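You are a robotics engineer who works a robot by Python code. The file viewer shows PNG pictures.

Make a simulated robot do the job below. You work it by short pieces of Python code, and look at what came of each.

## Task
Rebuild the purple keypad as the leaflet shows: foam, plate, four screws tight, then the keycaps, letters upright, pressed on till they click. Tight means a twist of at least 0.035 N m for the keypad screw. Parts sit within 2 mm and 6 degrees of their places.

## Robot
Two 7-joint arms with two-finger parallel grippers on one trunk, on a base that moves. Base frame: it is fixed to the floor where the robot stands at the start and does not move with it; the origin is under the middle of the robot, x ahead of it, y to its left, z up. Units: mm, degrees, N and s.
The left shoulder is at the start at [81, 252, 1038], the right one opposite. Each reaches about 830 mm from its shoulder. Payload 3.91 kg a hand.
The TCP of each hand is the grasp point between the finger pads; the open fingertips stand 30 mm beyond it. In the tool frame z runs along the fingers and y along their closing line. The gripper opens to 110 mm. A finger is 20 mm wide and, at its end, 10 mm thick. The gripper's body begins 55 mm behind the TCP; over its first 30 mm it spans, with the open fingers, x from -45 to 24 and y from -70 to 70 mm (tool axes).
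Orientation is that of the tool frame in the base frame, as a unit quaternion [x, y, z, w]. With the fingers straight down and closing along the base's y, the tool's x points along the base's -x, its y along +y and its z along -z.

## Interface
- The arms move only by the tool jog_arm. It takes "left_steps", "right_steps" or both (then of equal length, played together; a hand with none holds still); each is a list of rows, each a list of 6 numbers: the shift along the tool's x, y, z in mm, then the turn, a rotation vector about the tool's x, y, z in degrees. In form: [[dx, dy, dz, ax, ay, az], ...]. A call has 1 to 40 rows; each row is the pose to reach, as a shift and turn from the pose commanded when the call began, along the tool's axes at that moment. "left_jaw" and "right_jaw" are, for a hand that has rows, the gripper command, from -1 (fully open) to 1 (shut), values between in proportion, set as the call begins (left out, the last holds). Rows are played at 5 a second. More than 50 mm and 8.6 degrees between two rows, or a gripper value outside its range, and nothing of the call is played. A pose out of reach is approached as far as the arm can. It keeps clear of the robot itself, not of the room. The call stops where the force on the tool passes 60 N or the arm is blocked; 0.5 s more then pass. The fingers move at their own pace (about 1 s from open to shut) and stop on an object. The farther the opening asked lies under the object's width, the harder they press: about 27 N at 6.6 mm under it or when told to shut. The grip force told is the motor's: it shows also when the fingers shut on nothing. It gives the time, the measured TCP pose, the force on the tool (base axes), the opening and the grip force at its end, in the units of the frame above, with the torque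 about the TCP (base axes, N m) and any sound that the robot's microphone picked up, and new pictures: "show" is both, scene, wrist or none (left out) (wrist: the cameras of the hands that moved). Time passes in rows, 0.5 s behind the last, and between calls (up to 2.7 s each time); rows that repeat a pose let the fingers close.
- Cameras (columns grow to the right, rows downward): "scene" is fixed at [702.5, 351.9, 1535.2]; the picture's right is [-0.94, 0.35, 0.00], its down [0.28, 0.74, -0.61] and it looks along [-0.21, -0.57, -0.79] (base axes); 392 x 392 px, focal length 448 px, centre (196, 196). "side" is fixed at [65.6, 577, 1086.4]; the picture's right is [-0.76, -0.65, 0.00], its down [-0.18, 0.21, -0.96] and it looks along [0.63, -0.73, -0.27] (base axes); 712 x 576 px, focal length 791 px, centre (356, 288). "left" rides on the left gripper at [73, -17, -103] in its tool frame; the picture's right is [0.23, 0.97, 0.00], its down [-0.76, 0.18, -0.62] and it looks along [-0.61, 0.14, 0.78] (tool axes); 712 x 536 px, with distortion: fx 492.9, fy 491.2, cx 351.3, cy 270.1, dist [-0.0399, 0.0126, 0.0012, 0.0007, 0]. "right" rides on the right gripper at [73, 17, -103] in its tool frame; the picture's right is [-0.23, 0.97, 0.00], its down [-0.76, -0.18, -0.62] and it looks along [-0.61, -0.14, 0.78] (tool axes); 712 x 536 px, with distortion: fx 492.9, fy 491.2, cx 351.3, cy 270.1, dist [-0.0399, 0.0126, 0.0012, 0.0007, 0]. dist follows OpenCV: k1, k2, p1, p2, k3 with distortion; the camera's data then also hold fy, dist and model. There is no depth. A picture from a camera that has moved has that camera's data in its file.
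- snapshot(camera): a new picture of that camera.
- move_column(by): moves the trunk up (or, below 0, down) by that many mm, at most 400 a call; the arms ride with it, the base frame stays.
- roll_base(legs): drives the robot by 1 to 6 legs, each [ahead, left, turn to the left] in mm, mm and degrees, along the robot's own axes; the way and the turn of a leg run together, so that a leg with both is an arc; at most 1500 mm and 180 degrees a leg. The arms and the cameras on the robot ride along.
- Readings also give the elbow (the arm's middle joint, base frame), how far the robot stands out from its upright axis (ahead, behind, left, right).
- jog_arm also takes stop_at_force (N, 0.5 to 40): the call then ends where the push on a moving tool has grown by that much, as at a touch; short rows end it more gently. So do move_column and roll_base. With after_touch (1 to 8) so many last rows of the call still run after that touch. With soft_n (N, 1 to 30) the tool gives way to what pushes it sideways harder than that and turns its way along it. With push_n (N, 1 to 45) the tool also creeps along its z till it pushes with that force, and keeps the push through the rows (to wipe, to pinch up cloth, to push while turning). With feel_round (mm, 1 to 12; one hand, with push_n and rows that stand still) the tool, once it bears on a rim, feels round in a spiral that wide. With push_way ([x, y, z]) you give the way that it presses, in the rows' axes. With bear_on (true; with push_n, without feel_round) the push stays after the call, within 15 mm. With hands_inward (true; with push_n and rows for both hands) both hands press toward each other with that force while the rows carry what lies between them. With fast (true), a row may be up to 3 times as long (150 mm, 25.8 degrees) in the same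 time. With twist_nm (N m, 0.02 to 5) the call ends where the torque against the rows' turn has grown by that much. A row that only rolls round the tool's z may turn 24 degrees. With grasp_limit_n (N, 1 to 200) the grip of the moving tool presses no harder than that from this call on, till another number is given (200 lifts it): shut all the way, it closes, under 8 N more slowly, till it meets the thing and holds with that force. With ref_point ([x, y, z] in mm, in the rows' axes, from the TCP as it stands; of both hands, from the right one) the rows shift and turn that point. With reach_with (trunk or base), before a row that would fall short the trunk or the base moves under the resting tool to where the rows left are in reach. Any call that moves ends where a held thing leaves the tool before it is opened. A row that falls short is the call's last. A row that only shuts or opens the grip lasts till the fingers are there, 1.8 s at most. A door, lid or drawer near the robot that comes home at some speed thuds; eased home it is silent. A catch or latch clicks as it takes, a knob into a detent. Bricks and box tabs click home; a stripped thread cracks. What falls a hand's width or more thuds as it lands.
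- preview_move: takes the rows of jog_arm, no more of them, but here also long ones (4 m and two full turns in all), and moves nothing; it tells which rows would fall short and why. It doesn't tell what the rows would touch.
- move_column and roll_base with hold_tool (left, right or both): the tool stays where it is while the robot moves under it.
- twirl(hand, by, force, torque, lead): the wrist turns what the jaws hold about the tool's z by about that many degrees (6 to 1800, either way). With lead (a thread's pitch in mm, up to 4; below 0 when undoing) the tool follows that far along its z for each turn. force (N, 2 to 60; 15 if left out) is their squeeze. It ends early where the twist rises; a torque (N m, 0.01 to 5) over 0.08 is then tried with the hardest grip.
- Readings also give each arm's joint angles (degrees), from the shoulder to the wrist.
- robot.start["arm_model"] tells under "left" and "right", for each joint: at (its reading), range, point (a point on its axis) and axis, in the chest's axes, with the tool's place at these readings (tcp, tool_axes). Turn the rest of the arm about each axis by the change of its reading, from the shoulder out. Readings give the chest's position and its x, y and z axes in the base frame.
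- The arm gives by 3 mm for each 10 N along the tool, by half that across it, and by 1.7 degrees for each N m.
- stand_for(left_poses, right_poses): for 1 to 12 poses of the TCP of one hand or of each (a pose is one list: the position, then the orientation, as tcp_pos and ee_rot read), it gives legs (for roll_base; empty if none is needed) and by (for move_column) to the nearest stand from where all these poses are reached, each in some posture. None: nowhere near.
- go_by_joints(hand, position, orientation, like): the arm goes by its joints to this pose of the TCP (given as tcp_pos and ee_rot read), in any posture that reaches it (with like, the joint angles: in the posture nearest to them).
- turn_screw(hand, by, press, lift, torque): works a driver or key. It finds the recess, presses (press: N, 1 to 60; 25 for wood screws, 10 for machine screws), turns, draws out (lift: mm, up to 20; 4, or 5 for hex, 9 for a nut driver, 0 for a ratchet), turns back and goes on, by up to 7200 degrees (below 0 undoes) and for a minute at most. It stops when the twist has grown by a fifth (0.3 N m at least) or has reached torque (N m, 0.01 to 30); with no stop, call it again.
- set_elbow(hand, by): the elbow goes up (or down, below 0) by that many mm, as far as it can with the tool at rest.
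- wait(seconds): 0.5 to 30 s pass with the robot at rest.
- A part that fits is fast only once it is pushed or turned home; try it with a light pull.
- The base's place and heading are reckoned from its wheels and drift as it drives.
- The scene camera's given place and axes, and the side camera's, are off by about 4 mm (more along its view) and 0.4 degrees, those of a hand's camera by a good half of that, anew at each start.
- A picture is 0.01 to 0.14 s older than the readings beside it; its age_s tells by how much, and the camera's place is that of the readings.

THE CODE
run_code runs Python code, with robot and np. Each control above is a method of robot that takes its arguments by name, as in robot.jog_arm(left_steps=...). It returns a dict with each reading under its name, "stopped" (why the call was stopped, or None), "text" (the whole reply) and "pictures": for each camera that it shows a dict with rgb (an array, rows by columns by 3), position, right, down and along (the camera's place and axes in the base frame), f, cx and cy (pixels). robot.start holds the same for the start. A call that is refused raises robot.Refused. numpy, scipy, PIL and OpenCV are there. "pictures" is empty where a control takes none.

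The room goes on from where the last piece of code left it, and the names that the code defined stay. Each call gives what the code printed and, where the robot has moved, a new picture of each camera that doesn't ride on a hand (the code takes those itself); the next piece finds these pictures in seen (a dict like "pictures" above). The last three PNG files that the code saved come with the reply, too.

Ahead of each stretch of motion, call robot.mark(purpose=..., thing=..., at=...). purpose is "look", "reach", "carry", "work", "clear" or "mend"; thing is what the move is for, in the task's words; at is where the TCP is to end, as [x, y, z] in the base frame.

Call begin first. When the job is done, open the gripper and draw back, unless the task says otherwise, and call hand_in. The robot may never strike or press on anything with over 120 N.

Request:
begin()

```text
The code runs in /workdir/runs/start0.
time_s: 0.0
left_tcp_pos: [493.7, 45.8, 1090.3]
left_ee_rot: [0.0, 1.0, 0.001, 0.0]
left_force: [-1.0, 0.3, -0.3]
left_torque: [-0.01, -0.03, 0.0]
left_opening: 110.2
left_grasp_force: 0.1
left_joint angles: [143.7, 14.5, -74.9, 82.3, -72.2, 111.6, -106.1]
left_elbow: [388.5, 307.0, 1156.3]
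right_tcp_pos: [445.5, -331.9, 1058.7]
right_ee_rot: [0.0, 1.0, 0.0, 0.001]
right_force: [0.1, -0.4, 0.7]
right_torque: [-0.01, -0.03, 0.0]
right_opening: 109.9
right_grasp_force: 0.1
right_joint angles: [14.4, 131.2, 34.5, 107.1, 129.3, -86.6, 35.4]
right_elbow: [180.5, -491.8, 1249.1]
trunk travel left (down, up): [-299.0, 215.0]
robot x, y, heading: [-2.3, -0.8, 0.2]
stands out: [540.0, 316.0, 380.0, 573.0]
chest position: [64.4, -0.3, 1048.7]
chest axes: [[0.8323, 0.0, -0.5544], [0.0, 1.0, 0.0], [0.5544, 0.0, 0.8323]]
at 0 s; pictures: scene, side
```

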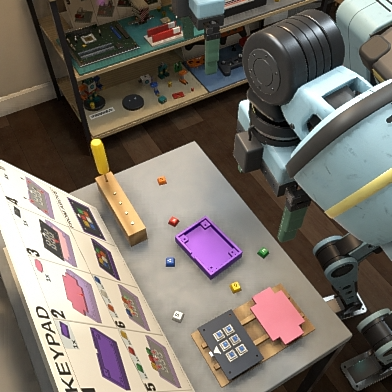

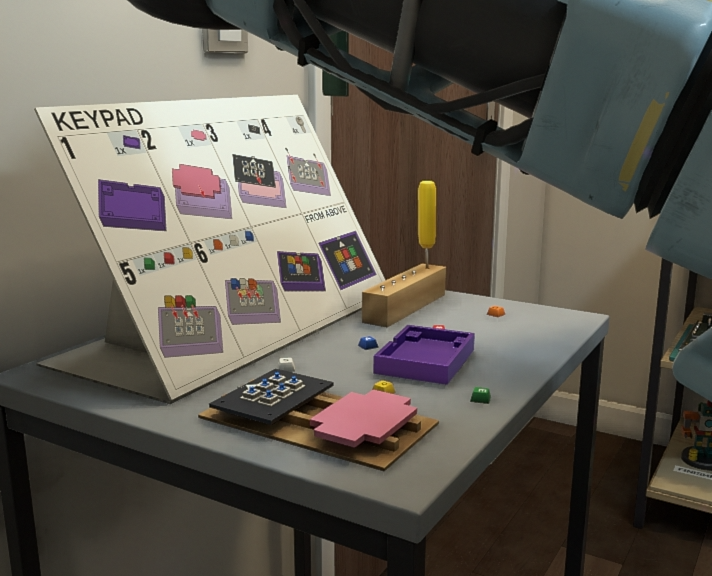

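```python
import cv2, json
from PIL import Image
print(robot.start.keys())
print(robot.start['text'])
print(json.dumps(robot.start['arm_model'], default=str))
P={}
for c in ['scene','side','left','right']:
    r=robot.snapshot(camera=c)
    P[c]=r['pictures'][c]
    print(c,{k:v for k,v in P[c].items() if k!='rgb'})
    Image.fromarray(P[c]['rgb']).save(f's0_{c}.png')
import os; print(os.getcwd(), os.listdir('.'))
```

```text
dict_keys(['stopped', 'text', 'time_s', 'left_tcp_pos', 'left_ee_rot', 'left_force', 'left_torque', 'left_opening', 'left_grasp_force', 'left_joint angles', 'left_elbow', 'right_tcp_pos', 'right_ee_rot', 'right_force', 'right_torque', 'right_opening', 'right_grasp_force', 'right_joint angles', 'right_elbow', 'trunk travel left (down, up)', 'robot x, y, heading', 'stands out', 'chest position', 'chest axes', 'pictures', 'arm_model'])
time_s: 0.0
left_tcp_pos: [493.7, 45.8, 1090.3]
left_ee_rot: [0.0, 1.0, 0.001, 0.0]
left_force: [-1.0, 0.3, -0.3]
left_torque: [-0.01, -0.03, 0.0]
left_opening: 110.2
left_grasp_force: 0.1
left_joint angles: [143.7, 14.5, -74.9, 82.3, -72.2, 111.6, -106.1]
left_elbow: [388.5, 307.0, 1156.3]
right_tcp_pos: [445.5, -331.9, 1058.7]
right_ee_rot: [0.0, 1.0, 0.0, 0.001]
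right_force: [0.1, -0.4, 0.7]
right_torque: [-0.01, -0.03, 0.0]
right_opening: 109.9
right_grasp_force: 0.1
right_joint angles: [14.4, 131.2, 34.5, 107.1, 129.3, -86.6, 35.4]
right_elbow: [180.5, -491.8, 1249.1]
trunk travel left (down, up): [-299.0, 215.0]
robot x, y, heading: [-2.3, -0.8, 0.2]
stands out: [540.0, 316.0, 380.0, 573.0]
chest position: [64.4, -0.3, 1048.7]
chest axes: [[0.8323, 0.0, -0.5544], [0.0, 1.0, 0.0], [0.5544, 0.0, 0.8323]]
{"left": {"at": [143.68, 14.55, -74.95, 82.34, -72.17, 111.6, -106.14], "range": [[-66.0, 170.0], [-23.0, 147.0], [-147.0, 147.0], [2.0, 144.0], [-164.0, 164.0], [-115.0, 115.0], [-172.0, 172.0]], "point": [[20.0, 182.0, 0.0], [20.0, 252.0, 0.0], [77.2, 277.1, 77.9], [208.8, 307.6, 270.0], [227.3, 231.0, 336.1], [229.6, 44.5, 430.1], [260.1, 44.5, 384.3]], "axis": [[0.0, -1.0, 0.0], [-0.8057, 0.0, 0.5923], [-0.5733, -0.2512, -0.7799], [0.8167, -0.2514, -0.5194], [-0.0114, 0.8929, -0.4501], [0.7993, 0.2786, 0.5324], [-0.5544, 0.0001, 0.8322]], "slides": [false, false, false, false, false, false, false], "tcp": [335.0, 44.4, 272.0], "tool_axes": [[-0.8322, -0.0007, -0.5544], [-0.0005, 1.0, -0.0005], [0.5544, -0.0001, -0.8322]]}, "right": {"at": [14.38, 131.22, 34.48, 107.13, 129.26, -86.57, 35.43], "range": [[-66.0, 170.0], [-23.0, 147.0], [-147.0, 147.0], [2.0, 144.0], [-164.0, 164.0], [-115.0, 115.0], [-172.0, 172.0]], "point": [[20.0, -182.0, 0.0], [20.0, -252.0, 0.0], [3.7, -327.1, 63.7], [-13.7, -491.1, 230.9], [57.6, -452.6, 294.2], [205.9, -331.8, 378.1], [236.5, -331.9, 332.4]], "axis": [[0.0, -1.0, 0.0], [-0.9687, 0.0, -0.2483], [-0.1636, -0.7522, 0.6383], [-0.7024, 0.5432, 0.46], [0.7102, 0.578, 0.4018], [0.4813, -0.8153, 0.322], [0.5552, -0.0006, -0.8317]], "slides": [false, false, false, false, false, false, false], "tcp":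 [311.4, -332.0, 220.1], "tool_axes": [[-0.8317, 0.0008, -0.5552], [0.001, 1.0, -0.0001], [0.5552, -0.0006, -0.8317]]}}
scene {'position': array([ 702.5,  351.9, 1535.2]), 'right': array([-0.937 ,  0.3494,  0.    ]), 'down': array([ 0.2767,  0.7421, -0.6105]), 'along': array([-0.2133, -0.572 , -0.792 ]), 'f': 448.5, 'cx': 196.0, 'cy': 196.0, 'age_s': 0.037}
side {'position': array([  65.6,  577. , 1086.4]), 'right': array([-0.7593, -0.6507,  0.    ]), 'down': array([-0.1785,  0.2083, -0.9616]), 'along': array([ 0.6257, -0.7302, -0.2744]), 'f': 791.3, 'cx': 356.0, 'cy': 288.0, 'age_s': 0.035}
left {'position': array([ 421.5,   27.4, 1192.5]), 'right': array([-2.269e-01,  9.739e-01, -1.000e-04]), 'down': array([0.7618, 0.1775, 0.6229]), 'along': array([ 0.6068,  0.1412, -0.7822]), 'f': 492.9, 'cx': 351.3, 'cy': 270.1, 'fy': 491.2, 'dist': array([-0.0399,  0.0126,  0.0012,  0.0007,  0.    ]), 'model': 'radial', 'age_s': 0.018}
right {'position': array([ 370.1, -314.8, 1161.6]), 'right': array([ 0.2299,  0.9732, -0.001 ]), 'down': array([ 0.7604, -0.179 ,  0.6243]), 'along': array([ 0.6074, -0.1443, -0.7811]), 'f': 492.9, 'cx': 351.3, 'cy': 270.1, 'fy': 491.2, 'dist': array([-0.0399,  0.0126,  0.0012,  0.0007,  0.    ]), 'model': 'radial', 'age_s': 0.028}
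/workdir/runs/start0 ['now.json', '.link', '.new', '.mark', 's0_right.png', '.shown', 's0_scene.png', 'printed.txt', 'pics', 's0_side.png', 's0_left.png']
at 0 s; pictures: s0_side.png, s0_left.png, s0_right.png
```

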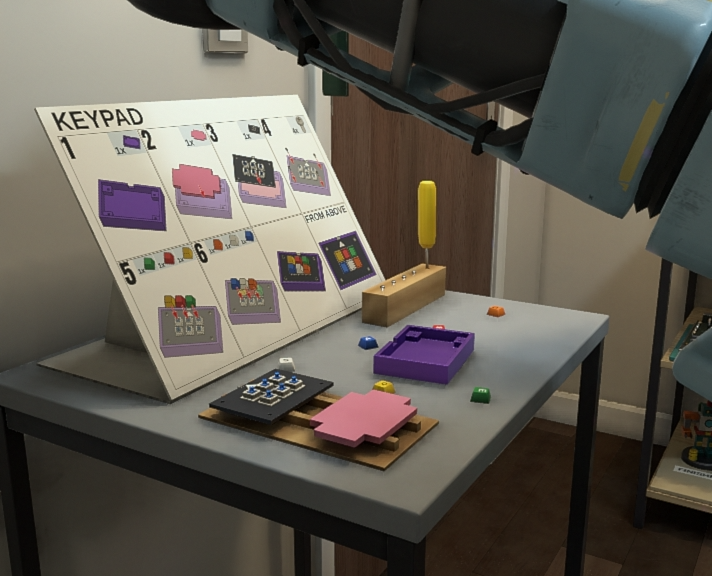

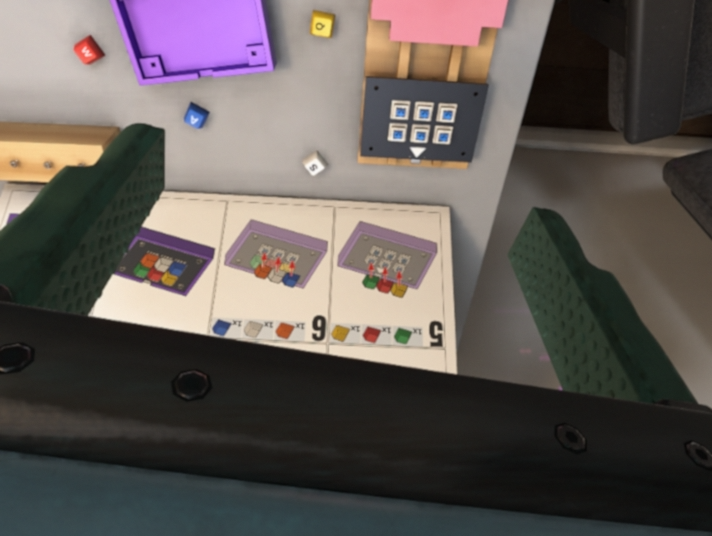

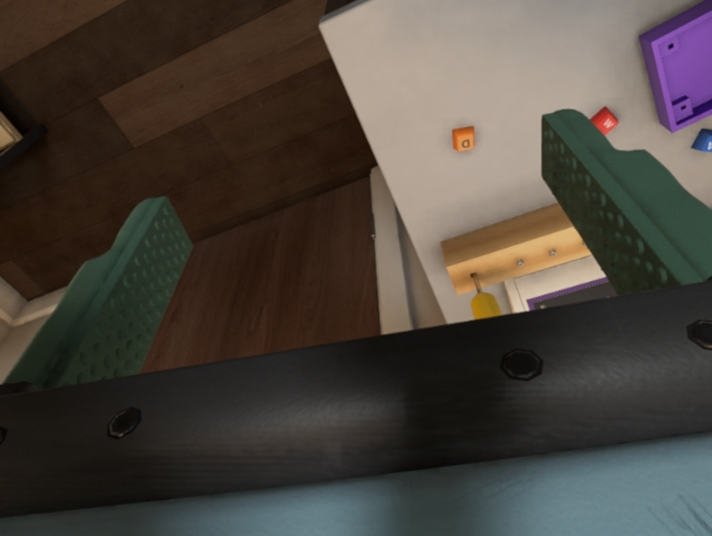

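```python
from scipy.spatial.transform import Rotation as Rot
def snap(c,n=6):
    acc=None
    for i in range(n):
        p=robot.snapshot(camera=c)['pictures'][c]
        acc=p['rgb'].astype(float) if acc is None else acc+p['rgb']
    p=dict(p); p['rgb']=np.clip(acc/n+0.5,0,255).astype(np.uint8); p['flt']=acc/n
    return p
def crop(p,x0,y0,x1,y1,s,name=None,grid=None,gain=1.0):
    im=p['rgb'] if isinstance(p,dict) else p
    c=cv2.resize(im[y0:y1,x0:x1],None,fx=s,fy=s,interpolation=cv2.INTER_CUBIC)
    if gain!=1: c=(255*(c/255.)**(1/gain)).astype(np.uint8)
    if grid:
        c=c.copy()
        for x in range((x0//grid+1)*grid,x1,grid):
            X=int((x-x0+0.5)*s); cv2.line(c,(X,0),(X,8),(0,255,255),1); cv2.putText(c,str(x),(X-12,20),0,0.4,(0,255,255),1)
        for y in range((y0//grid+1)*grid,y1,grid):
            Y=int((y-y0+0.5)*s); cv2.line(c,(0,Y),(8,Y),(0,255,255),1); cv2.putText(c,str(y),(10,Y+4),0,0.4,(0,255,255),1)
    if name: Image.fromarray(c).save(name)
    return c
P0={c:snap(c,8) for c in ['scene','side','left','right']}
crop(P0['side'],30,90,390,400,3.5,'a.png')
crop(P0['scene'],0,150,200,392,5,'b.png')
c=crop(P0['left'],100,190,470,360,4)
Image.fromarray(c[::-1,::-1]).save('c.png')
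```

```text
at 0 s; pictures: a.png, b.png, c.png
```

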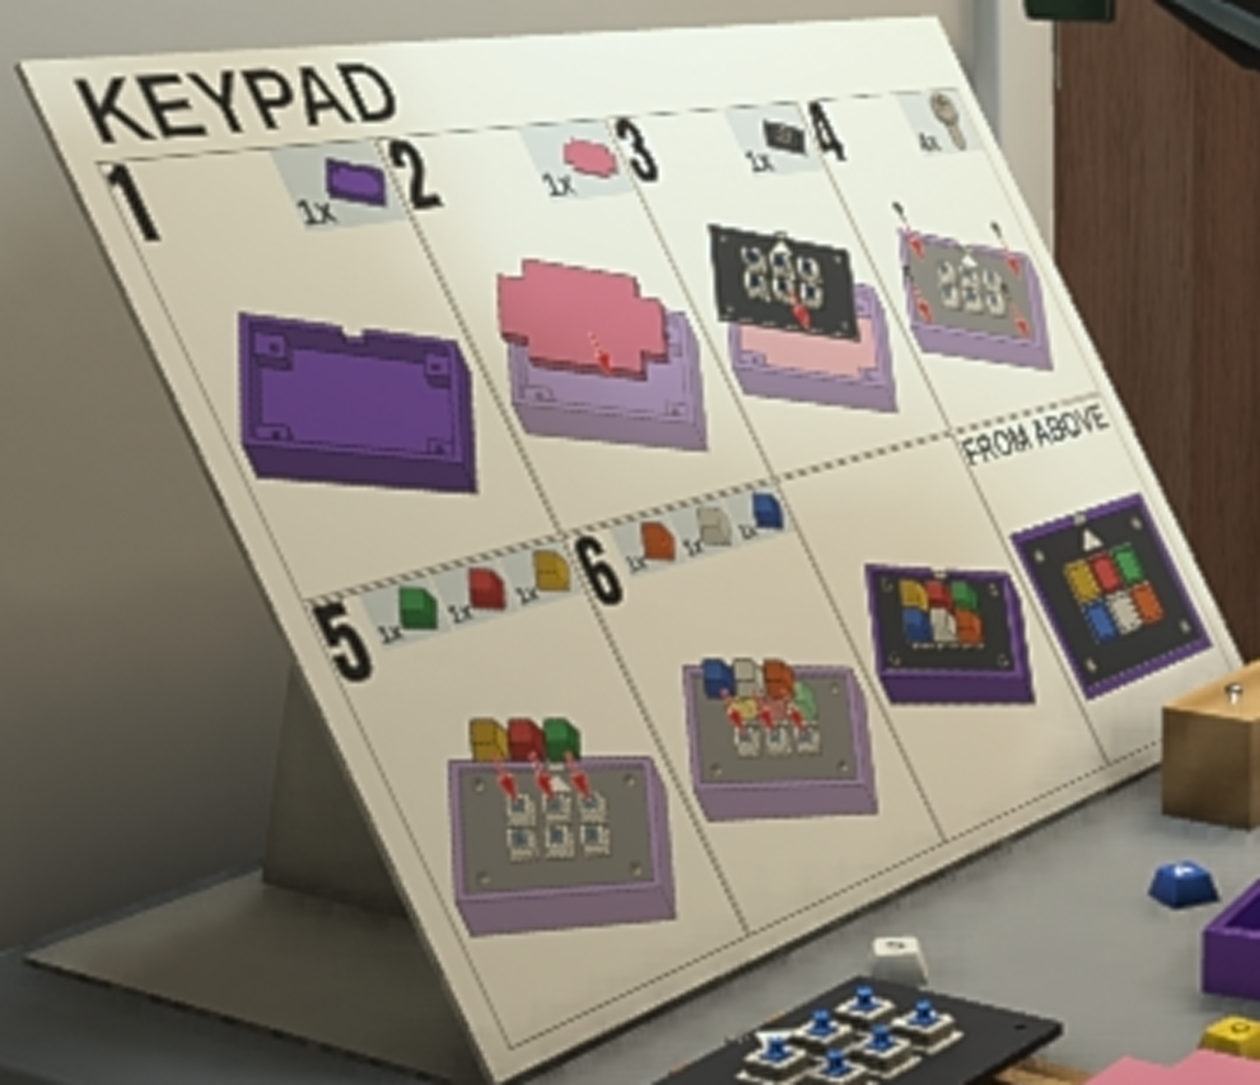

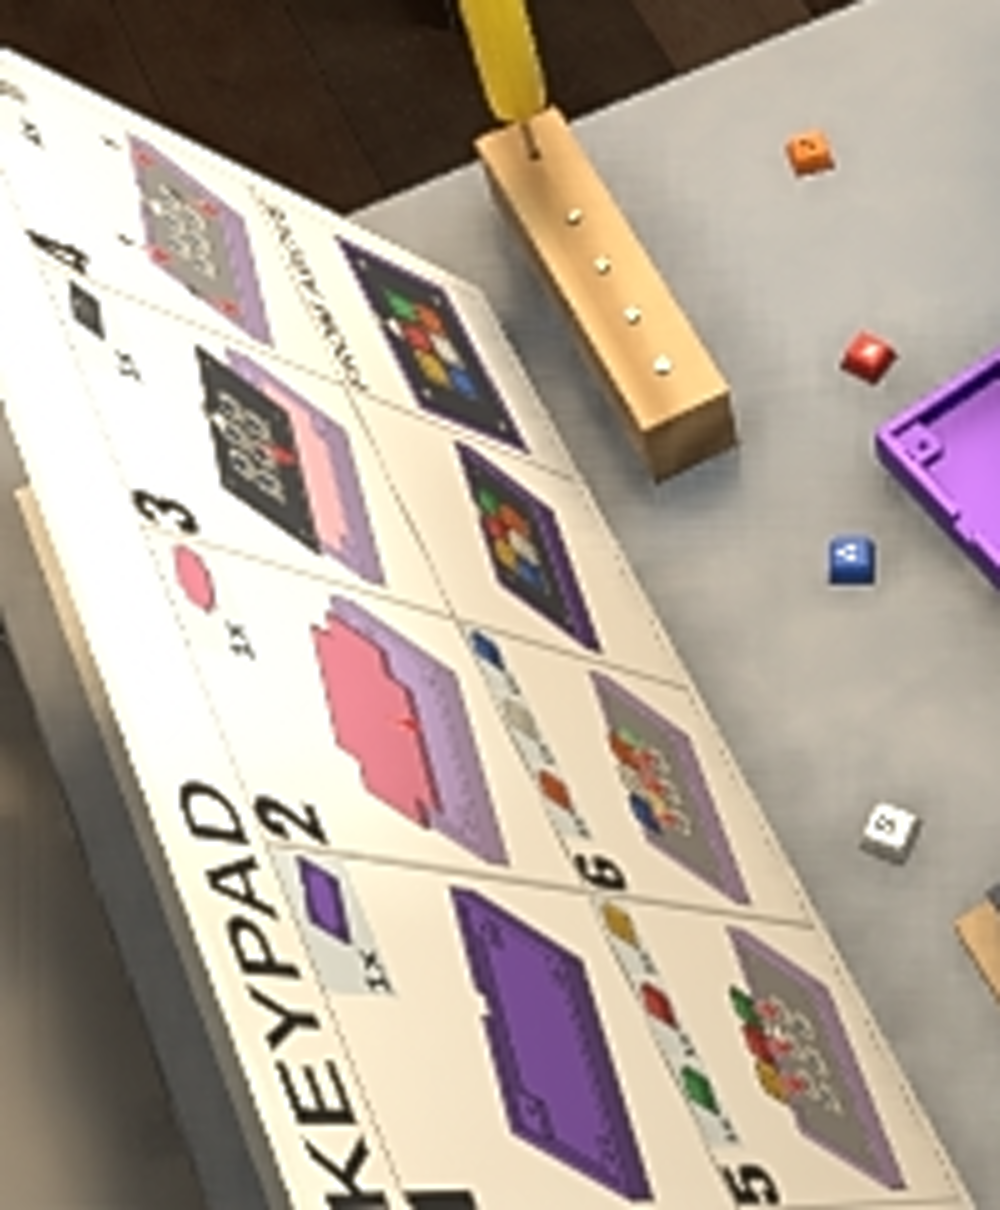

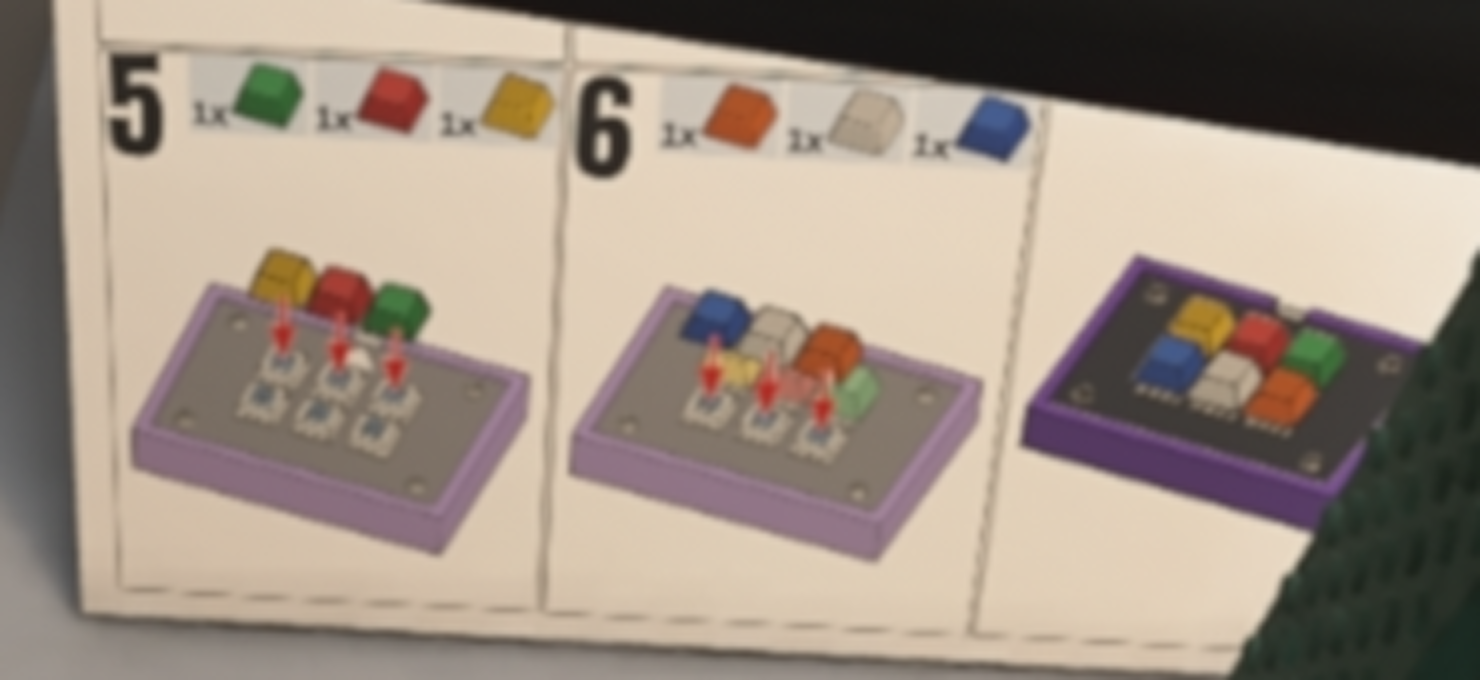

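```python
crop(P0['side'],180,160,530,480,4,'a.png',grid=20)
crop(P0['scene'],80,130,330,392,5,'b.png',grid=20)
crop(P0['left'],0,0,520,200,3,'c.png',grid=20)
```

```text
at 0 s; pictures: a.png, b.png, c.png
```

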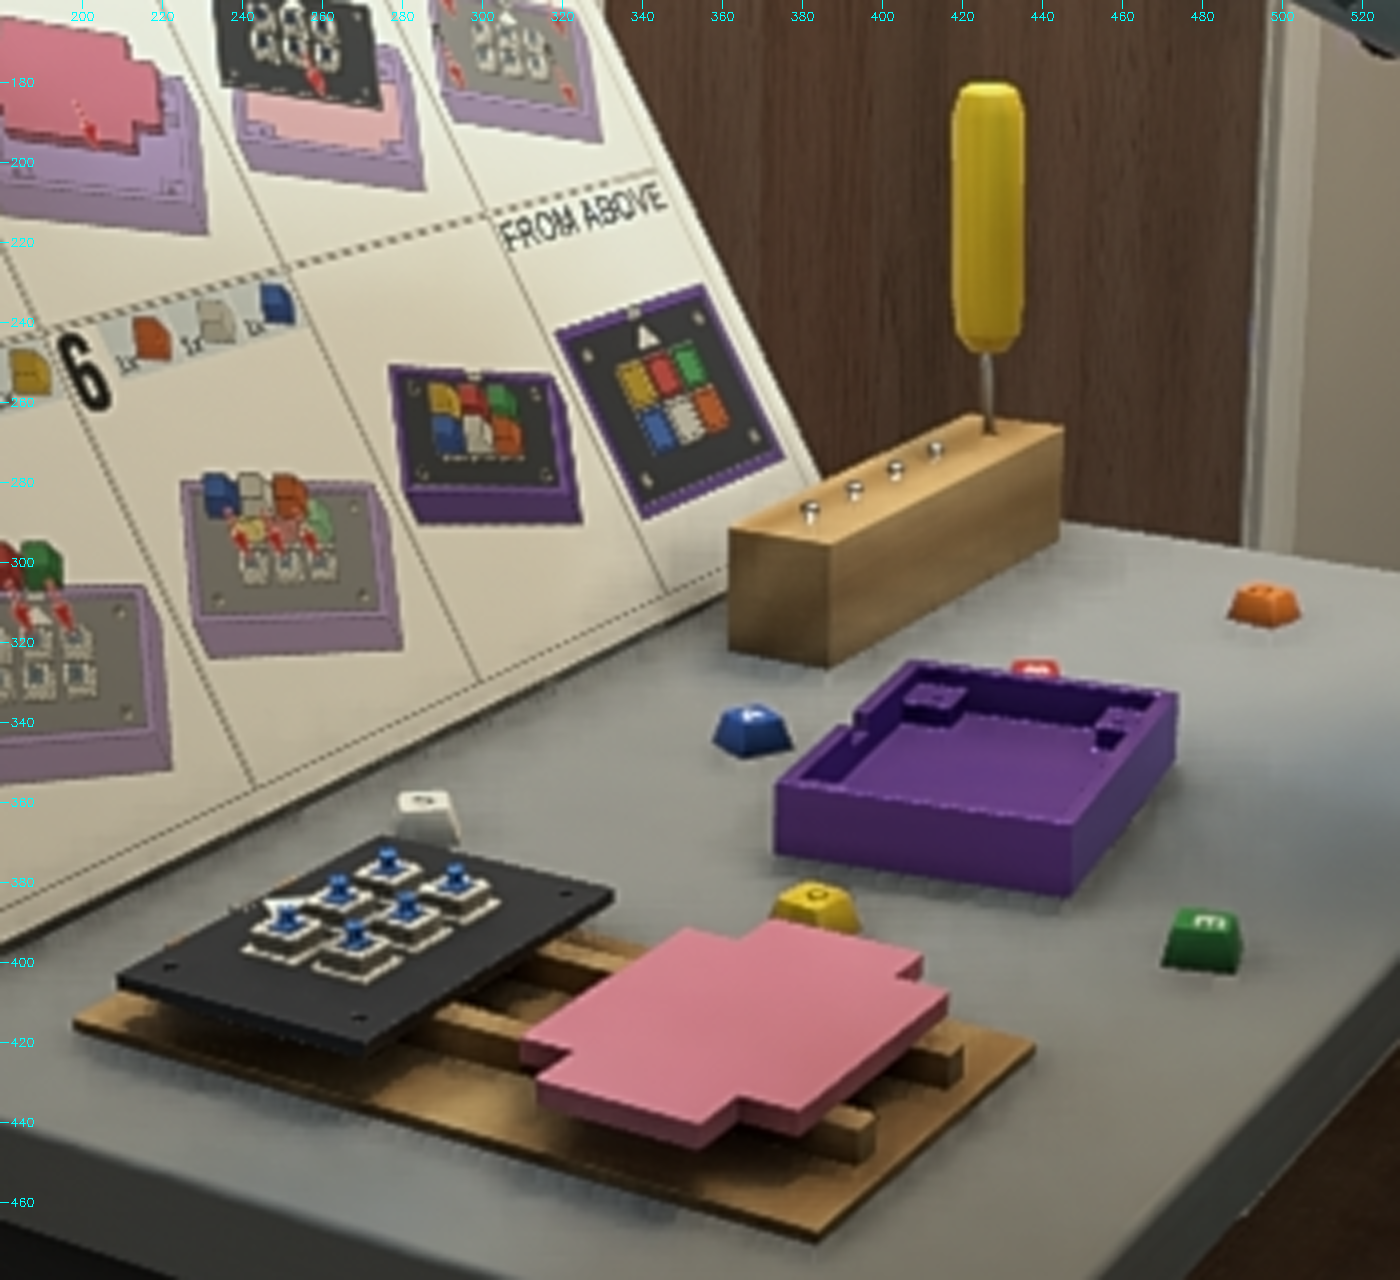

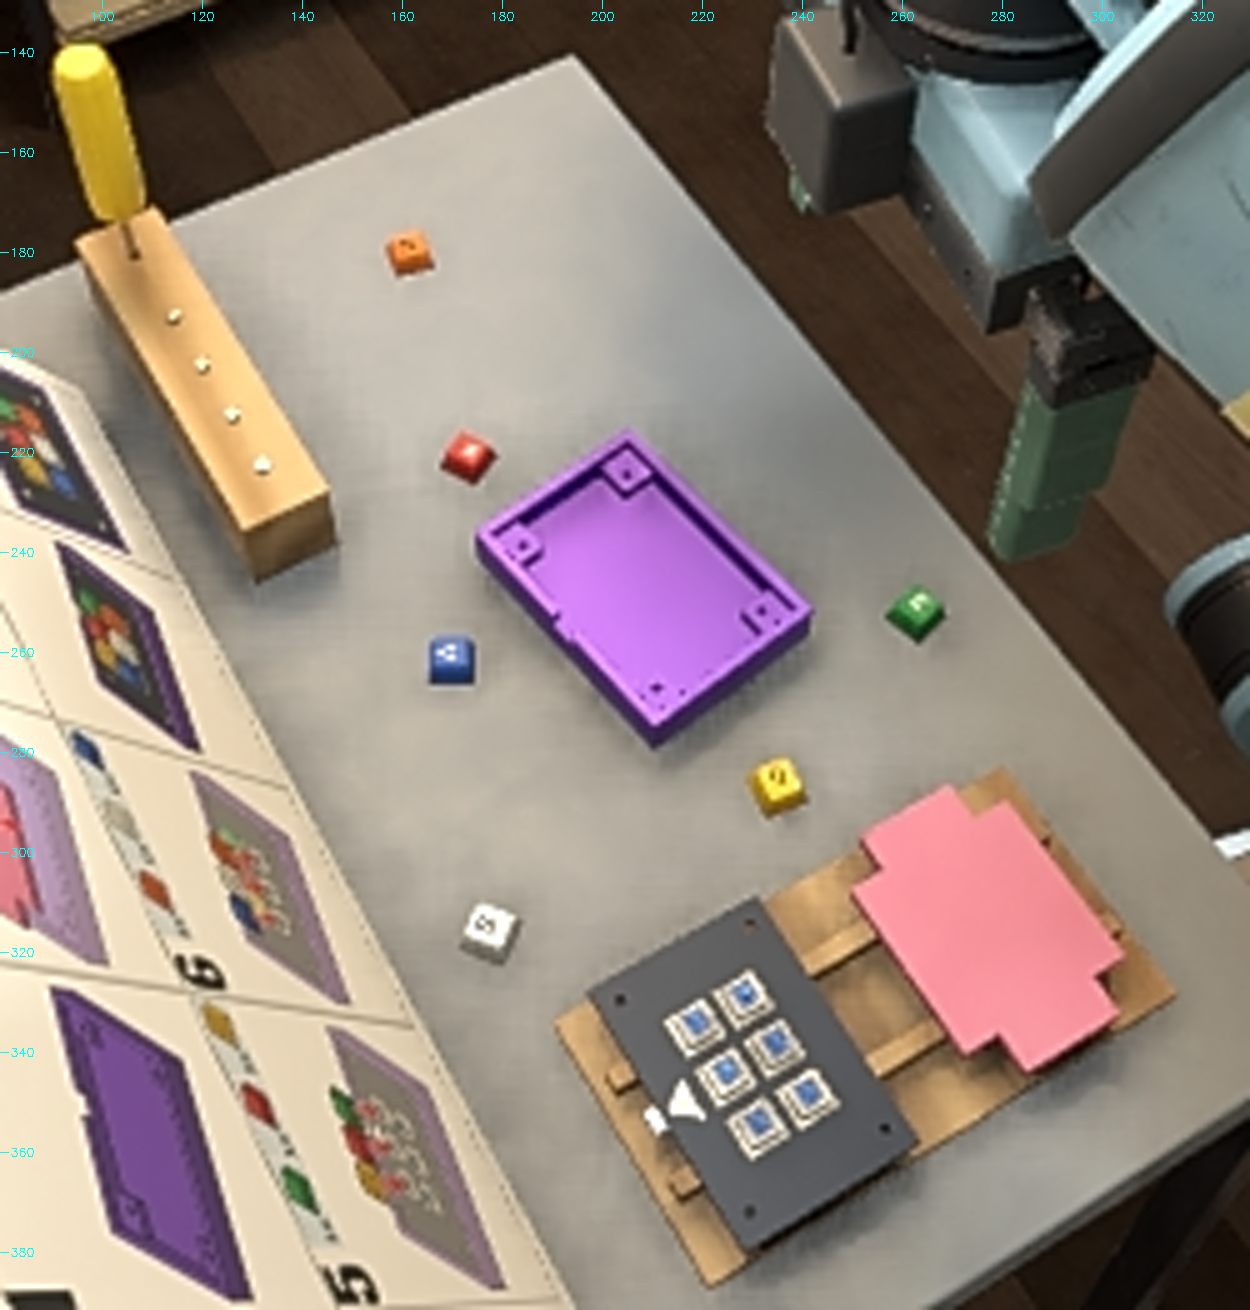

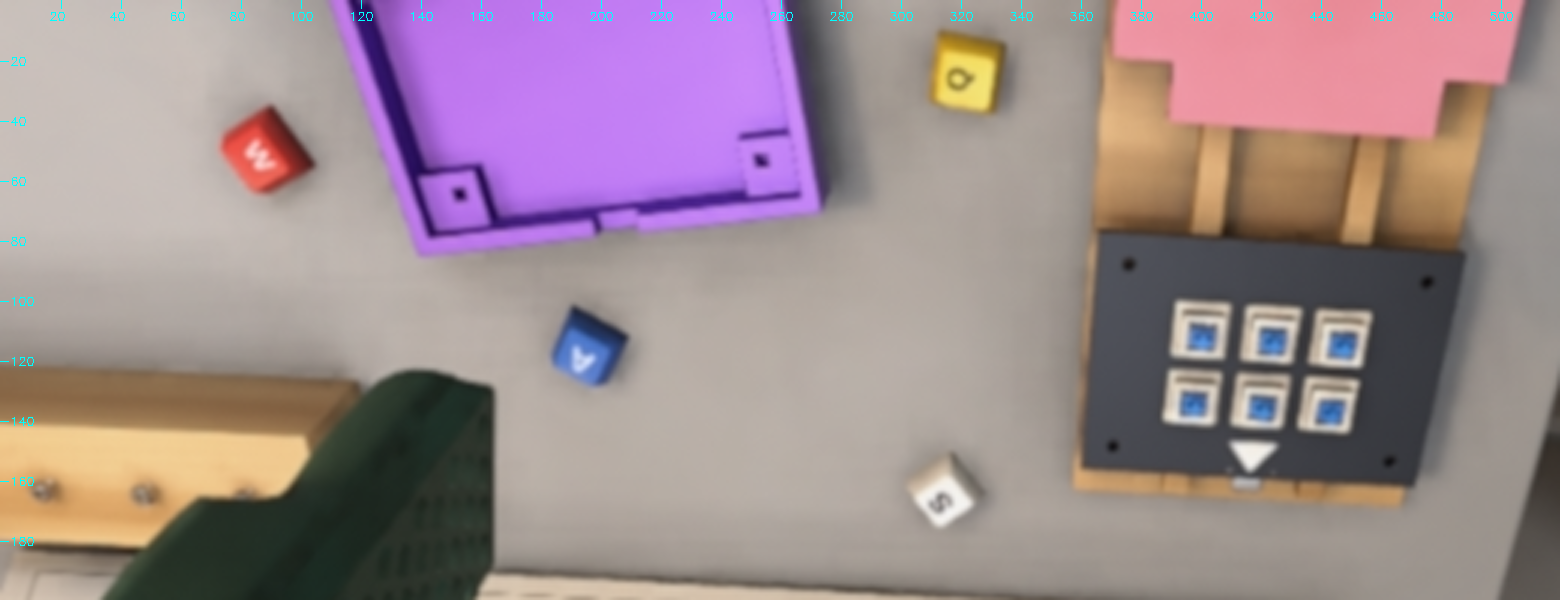

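```python
crop(P0['right'],420,0,712,330,4,'a.png',grid=20)
crop(P0['side'],350,250,510,410,8,'b.png',grid=10)
crop(P0['side'],190,350,450,480,6,'c.png',grid=10)
```

```text
at 0 s; pictures: a.png, b.png, c.png
```

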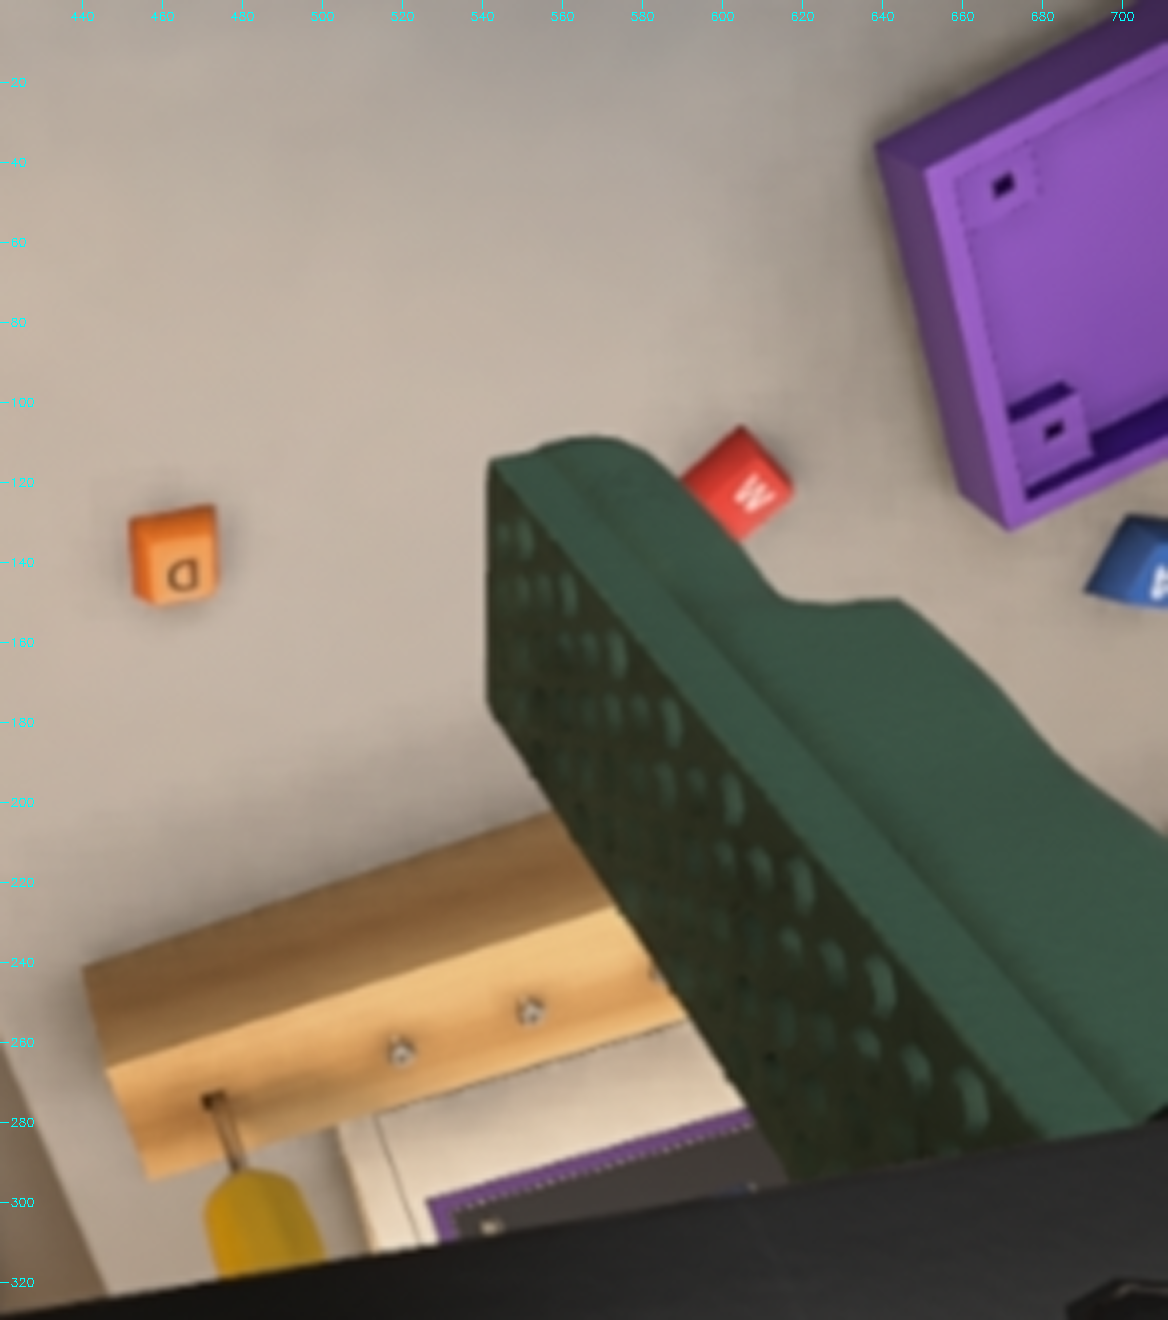

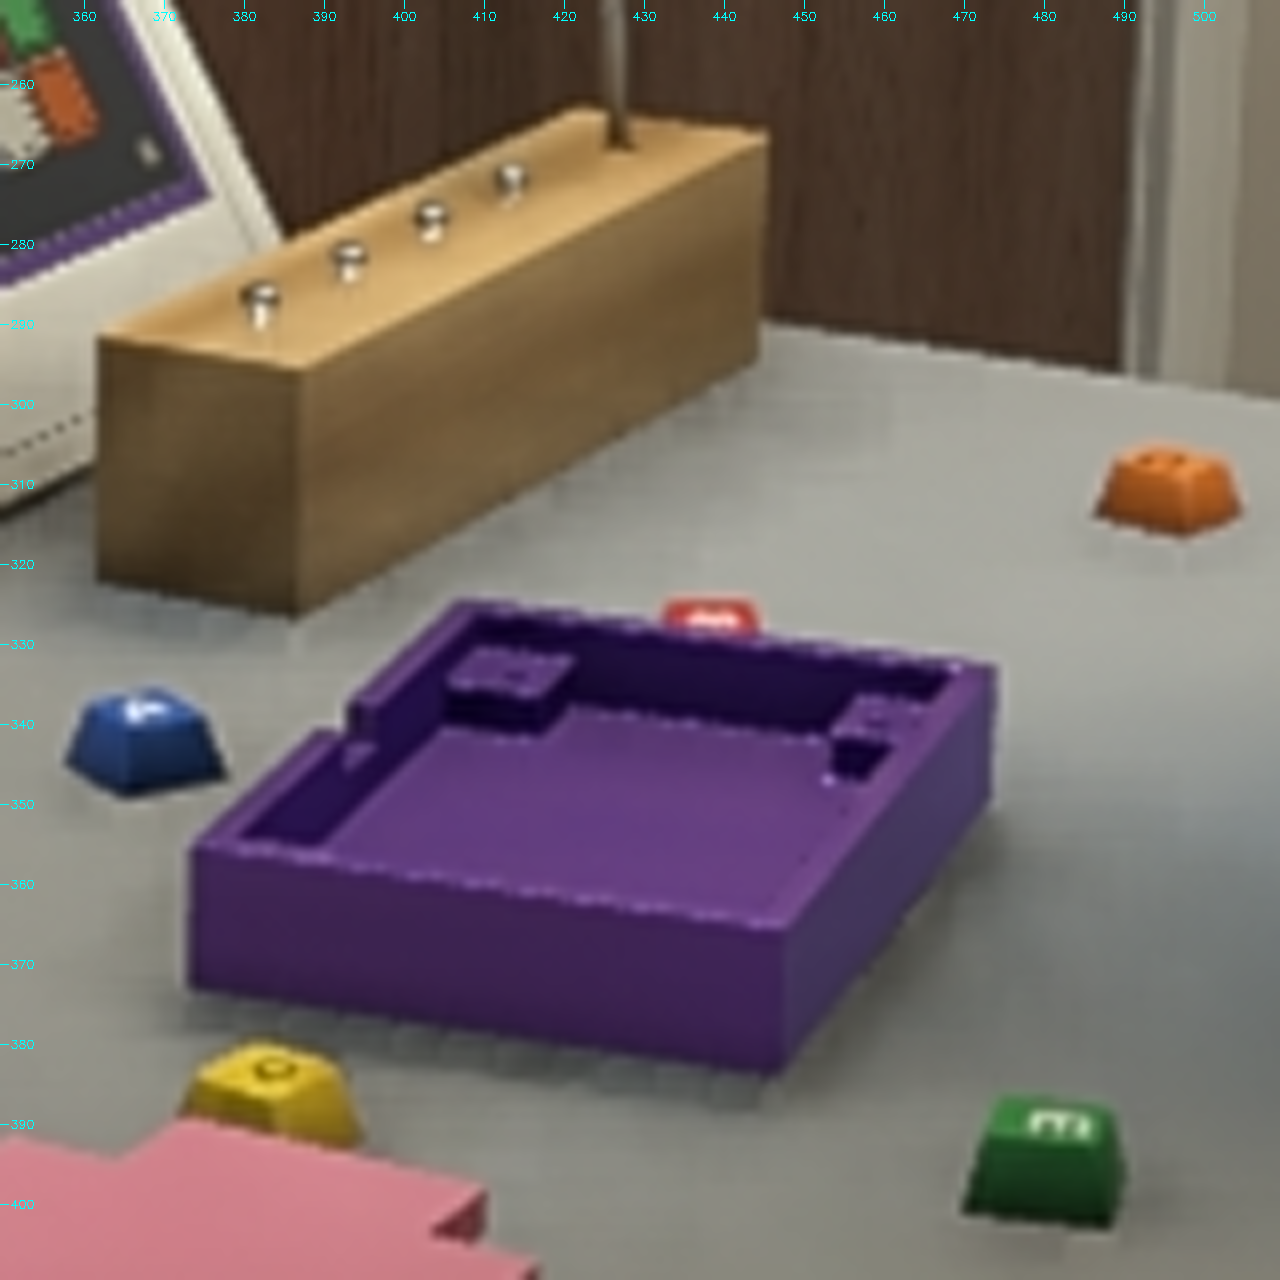

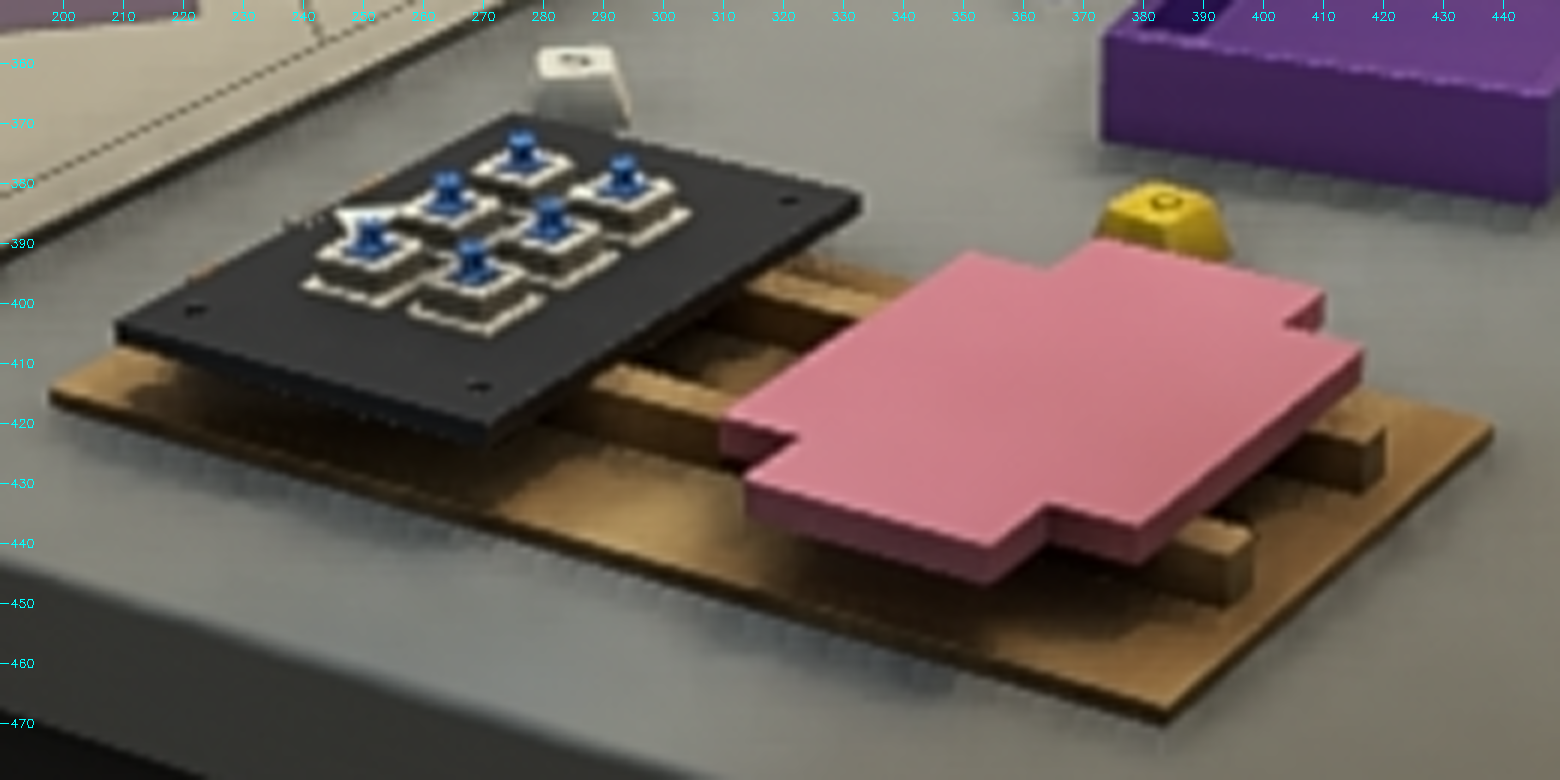

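```python
from scipy.optimize import least_squares
np.set_printoptions(precision=2,suppress=True,linewidth=160)
CORR={c:np.zeros(6) for c in ['scene','side','left','right']}  # in camera axes: shift mm, rotvec deg
for c in P0: P0[c]['cam']=c
def campose(p,corr=None):
    R=np.array([p['right'],p['down'],p['along']]).T
    U,_,Vt=np.linalg.svd(R); R=U@Vt
    k=CORR[p['cam']] if corr is None else corr
    pos=np.array(p['position'])+R@k[:3]; R=R@Rot.from_rotvec(np.radians(k[3:])).as_matrix()
    if 'adj' in p:
        a=p['adj']; pos=pos+R@a[:3]; R=R@Rot.from_rotvec(np.radians(a[3:])).as_matrix()
    return pos,R
def proj(p,X,corr=None,pose=None):
    pos,R=campose(p,corr) if pose is None else pose
    Y=(np.atleast_2d(X)-pos)@R
    x=Y[:,0]/Y[:,2]; y=Y[:,1]/Y[:,2]
    if 'dist' in p:
        k1,k2,p1,p2,k3=p['dist']; r2=x*x+y*y; d=1+k1*r2+k2*r2*r2+k3*r2**3
        x,y=x*d+2*p1*x*y+p2*(r2+2*x*x), y*d+p1*(r2+2*y*y)+2*p2*x*y
    o=np.c_[p['f']*x+p['cx'],p.get('fy',p['f'])*y+p['cy']]
    return o if np.ndim(X)>1 else o[0]
def ray(p,uv):
    pos,R=campose(p)
    K=np.array([[p['f'],0,p['cx']],[0,p.get('fy',p['f']),p['cy']],[0,0,1]])
    n=cv2.undistortPoints(np.array([[uv]],float),K,np.array(p.get('dist',np.zeros(5)),float))[0,0]
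    d=R@np.array([n[0],n[1],1]); return pos,d/np.linalg.norm(d)
def onz(p,uv,z):
    o,d=ray(p,uv); return o+d*(z-o[2])/d[2]
def tri(obs):
    A=np.zeros((3,3));b=np.zeros(3)
    for p,uv in obs:
        o,d=ray(p,uv); M=np.eye(3)-np.outer(d,d); A+=M; b+=M@o
    return np.linalg.solve(A,b)
OBS=[]
def add(p,x0,y0,s,d):
    for k,(X,Y) in d.items(): OBS.append((k,p,np.array([x0+X/s,y0+Y/s])))
add(P0['side'],350,250,8,dict(cFL=(190,848),cNL=(786,925),cNR=(998,666),cFR=(458,598),cbFL=(190,988),cbNR=(993,800),hFR=(515,675),hNR=(876,721),
  s1=(260,294),s2=(349,254),s3=(432,213),s4=(511,175),dh=(619,147),bFL=(97,335),bNL=(303,369),bNR=(768,132),bFR=(580,107),bbFL=(97,581),bbNL=(299,618),bbNR=(760,358)))
add(P0['side'],190,350,6,dict(pFL=(114,322),pNL=(486,427),pNR=(862,194),pFR=(515,113),phFL=(195,311),phNL=(479,386),phNR=(789,201),
  fF_L=(720,416),fL_F=(744,479),fL_N=(990,546),fN_L=(1137,528),fN_R=(1363,346),fR_N=(1325,290),fR_F=(1098,238),fF_R=(968,251),tFL=(50,391),tNL=(1166,712),tNR=(1494,425)))
add(P0['side'],180,160,4,dict(dtop=(988,88)))
add(P0['scene'],80,130,5,dict(cNR=(628,429),cNL=(814,609),cFL=(654,725),cFR=(476,535),cbFL=(654,749),hNR=(627,474),hNL=(762,610),hFL=(657,688),hFR=(523,546),
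  pNR=(757,896),pNL=(919,1141),pFL=(751,1247),pFR=(588,992),phNR=(749,923),phNL=(885,1128),phFL=(749,1212),phFR=(620,1000),
  fR_N=(948,785),fR_F=(861,838),fF_R=(852,886),fF_L=(965,1054),fL_F=(1027,1071),fL_N=(1119,1014),fN_L=(1125,956),fN_R=(1007,801),
  s1=(262,465),s2=(232,414),s3=(202,364),s4=(173,316),dh=(134,256),bFL=(243,531),bNL=(329,488),bNR=(155,208),bFR=(75,243),bbFL=(257,583),bbNL=(338,543),
  tFL=(712,1287),tNL=(1177,993),tNR=(1002,766),tFR=(554,1021),dtop=(84,62)))
add(P0['left'],0,0,3,dict(cFR=(420,256),cFL=(821,211),hFR=(459.5,194),hFL=(761.5,160),pNR=(1099,232),pNL=(1464,253),pFL=(1415,486),pFR=(1083,468),
  phNR=(1128.5,264),phNL=(1427,282),phFL=(1389,461),phFR=(1112.5,446),fR_F=(1113,58),fF_R=(1171,123),fF_L=(1435,137),fL_F=(1506,83),s2=(144,493),s3=(42,489),bNL=(305,437),bbNL=(358,381),tFR=(1073,488),tFL=(1402,505)))
add(P0['right'],420,0,4,dict(cNR=(924,170),cFR=(1008,531),cbNR=(875,145),hNR=(1003,185),hFR=(1053,430),s4=(401,1051),s3=(530,1011),dh=(213,1100),bNR=(106,1069),bFR=(149,1181),bbNR=(82,967)))
def bundle(OBS):
    names=sorted({k for k,_,_ in OBS if sum(o[0]==k for o in OBS)>1})
    X0=np.array([tri([(p,uv) for k,p,uv in OBS if k==n]) for n in names])
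    cams=['scene','side','left','right']
    sig={'scene':[2.5,2.5,5,.25,.25,.25],'side':[2.5,2.5,5,.25,.25,.25],'left':[1.5,1.5,2.5,.15,.15,.15],'right':[1.5,1.5,2.5,.15,.15,.15]}
    pics={id(p):p for _,p,_ in OBS}
    grp={i:([names.index(k) for k,p,uv in OBS if id(p)==i and k in names],np.array([uv for k,p,uv in OBS if id(p)==i and k in names])) for i in pics}
    def res(v):
        X=v[24:].reshape(-1,3); r=[]
        for i,p in pics.items():
            j=cams.index(p['cam']); r.append(((proj(p,X[grp[i][0]],v[6*j:6*j+6])-grp[i][1])/0.35).ravel())
        for j,c in enumerate(cams): r.append(v[6*j:6*j+6]/sig[c])
        return np.concatenate(r)
    s=least_squares(res,np.r_[np.concatenate([CORR[c] for c in cams]),X0.ravel()],loss='soft_l1')
    for j,c in enumerate(cams): CORR[c]=s.x[6*j:6*j+6]; print(c,CORR[c])
    print('rms',np.sqrt(np.mean(s.fun**2)),np.abs(s.fun).max())
    return dict(zip(names,s.x[24:].reshape(-1,3)))
PT=bundle(OBS)
for k,v in PT.items(): print(k,v)
```

```text
scene [-0.85 -1.21  3.13  0.19 -0.16 -0.07]
side [-0.24  1.3  -0.17  0.09 -0.16  0.01]
left [ 0.92 -1.05 -2.21  0.1   0.04  0.05]
right [ 0.1   1.7   1.12 -0.02 -0.01  0.24]
rms 0.5208521523032771 2.786458000516713
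bFL [ 662.97 -126.84  818.2 ]
bFR [ 691.6  -289.78  818.32]
bNL [ 627.8  -132.8   818.56]
bNR [ 655.92 -295.68  818.47]
bbFL [ 662.41 -126.64  779.19]
bbNL [ 627.89 -132.85  779.38]
bbNR [ 656.2  -295.43  778.64]
cFL [543.61  -4.8  799.84]
cFR [ 578.33 -106.9   799.63]
cNL [469.44 -29.12 801.07]
cNR [ 504.39 -131.72  799.61]
cbFL [543.43  -4.79 780.89]
cbNR [ 504.66 -131.41  780.32]
dh [ 670.81 -273.14  817.96]
dtop [ 671.56 -268.73  935.68]
fF_L [490.59 143.31 799.01]
fF_R [502.4   77.46 799.22]
fL_F [474.4  155.54 799.13]
fL_N [436.49 148.54 798.9 ]
fN_L [425.13 131.75 798.88]
fN_R [436.55  66.17 799.05]
fR_F [491.37  59.83 798.48]
fR_N [453.3   52.98 798.56]
hFL [535.91 -21.91 794.22]
hFR [561.74 -98.32 794.05]
hNR [ 512.18 -114.75  794.31]
pFL [583.18 174.92 797.05]
pFR [600.13  78.82 796.47]
pNL [516.99 162.88 796.15]
pNR [533.57  66.93 796.51]
phFL [577.69 164.6  796.81]
phFR [591.53  85.53 796.59]
phNL [526.1  155.72 797.23]
phNR [540.02  76.52 796.68]
s1 [ 649.1  -149.48  822.54]
s2 [ 653.21 -176.82  822.27]
s3 [ 658.09 -204.76  822.36]
s4 [ 663.03 -232.32  822.3 ]
tFL [595.66 178.3  783.4 ]
tFR [613.45  79.38 782.74]
tNL [409.08 145.31 783.17]
tNR [426.35  47.09 782.97]
at 0 s; pictures: none, as the robot has not moved
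```

```python
def topview(p,c,z,half,res,yaw=0,gain=1.0):
    # picture up = direction yaw (from +x), picture left = 90 deg further
    hx,hy=(half,half) if np.isscalar(half) else half
    a=np.arange(hx,-hx,-res)-res/2; b=np.arange(hy,-hy,-res)-res/2
    A,B=np.meshgrid(a,b,indexing='ij'); cs,sn=np.cos(np.radians(yaw)),np.sin(np.radians(yaw))
    X=np.c_[c[0]+cs*A.ravel()-sn*B.ravel(),c[1]+sn*A.ravel()+cs*B.ravel(),np.full(A.size,z)]
    uv=(proj(p,X)-0.5).astype(np.float32)
    o=cv2.remap(p['rgb'],uv[:,0].reshape(A.shape),uv[:,1].reshape(A.shape),cv2.INTER_CUBIC)
    if gain!=1: o=(255*(o/255.)**(1/gain)).astype(np.uint8)
    return o
capuv=dict(D=(409,247),W=(467,452),A=(451,651),S=(490,924),Q=(777,779),E=(917,605))
CAP={k:onz(P0['scene'],(80+u/5,130+v/5),789) for k,(u,v) in capuv.items()}
print(CAP)
rows=[]
for c in ['scene','left','right','side']:
    rows.append(np.hstack([topview(P0[c],CAP[k],789,16,0.125) for k in 'QWEASD']))
Image.fromarray(np.vstack(rows)).save('a.png')
Image.fromarray(np.vstack([np.hstack([topview(P0[c],(524,-68.2),800,(50,64),1/6,18.8) for c in cc]) for cc in [['scene','left'],['right','side']]])).save('b.png')
```

```text
{'D': array([ 556.46, -261.67,  789.  ]), 'W': array([ 567.18, -150.74,  789.  ]), 'A': array([601.92, -66.12, 789.  ]), 'S': array([623.19,  41.61, 789.  ]), 'Q': array([507.39,  25.48, 789.  ]), 'E': array([427.98, -23.08, 789.  ])}
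at 0 s; pictures: a.png, b.png
```

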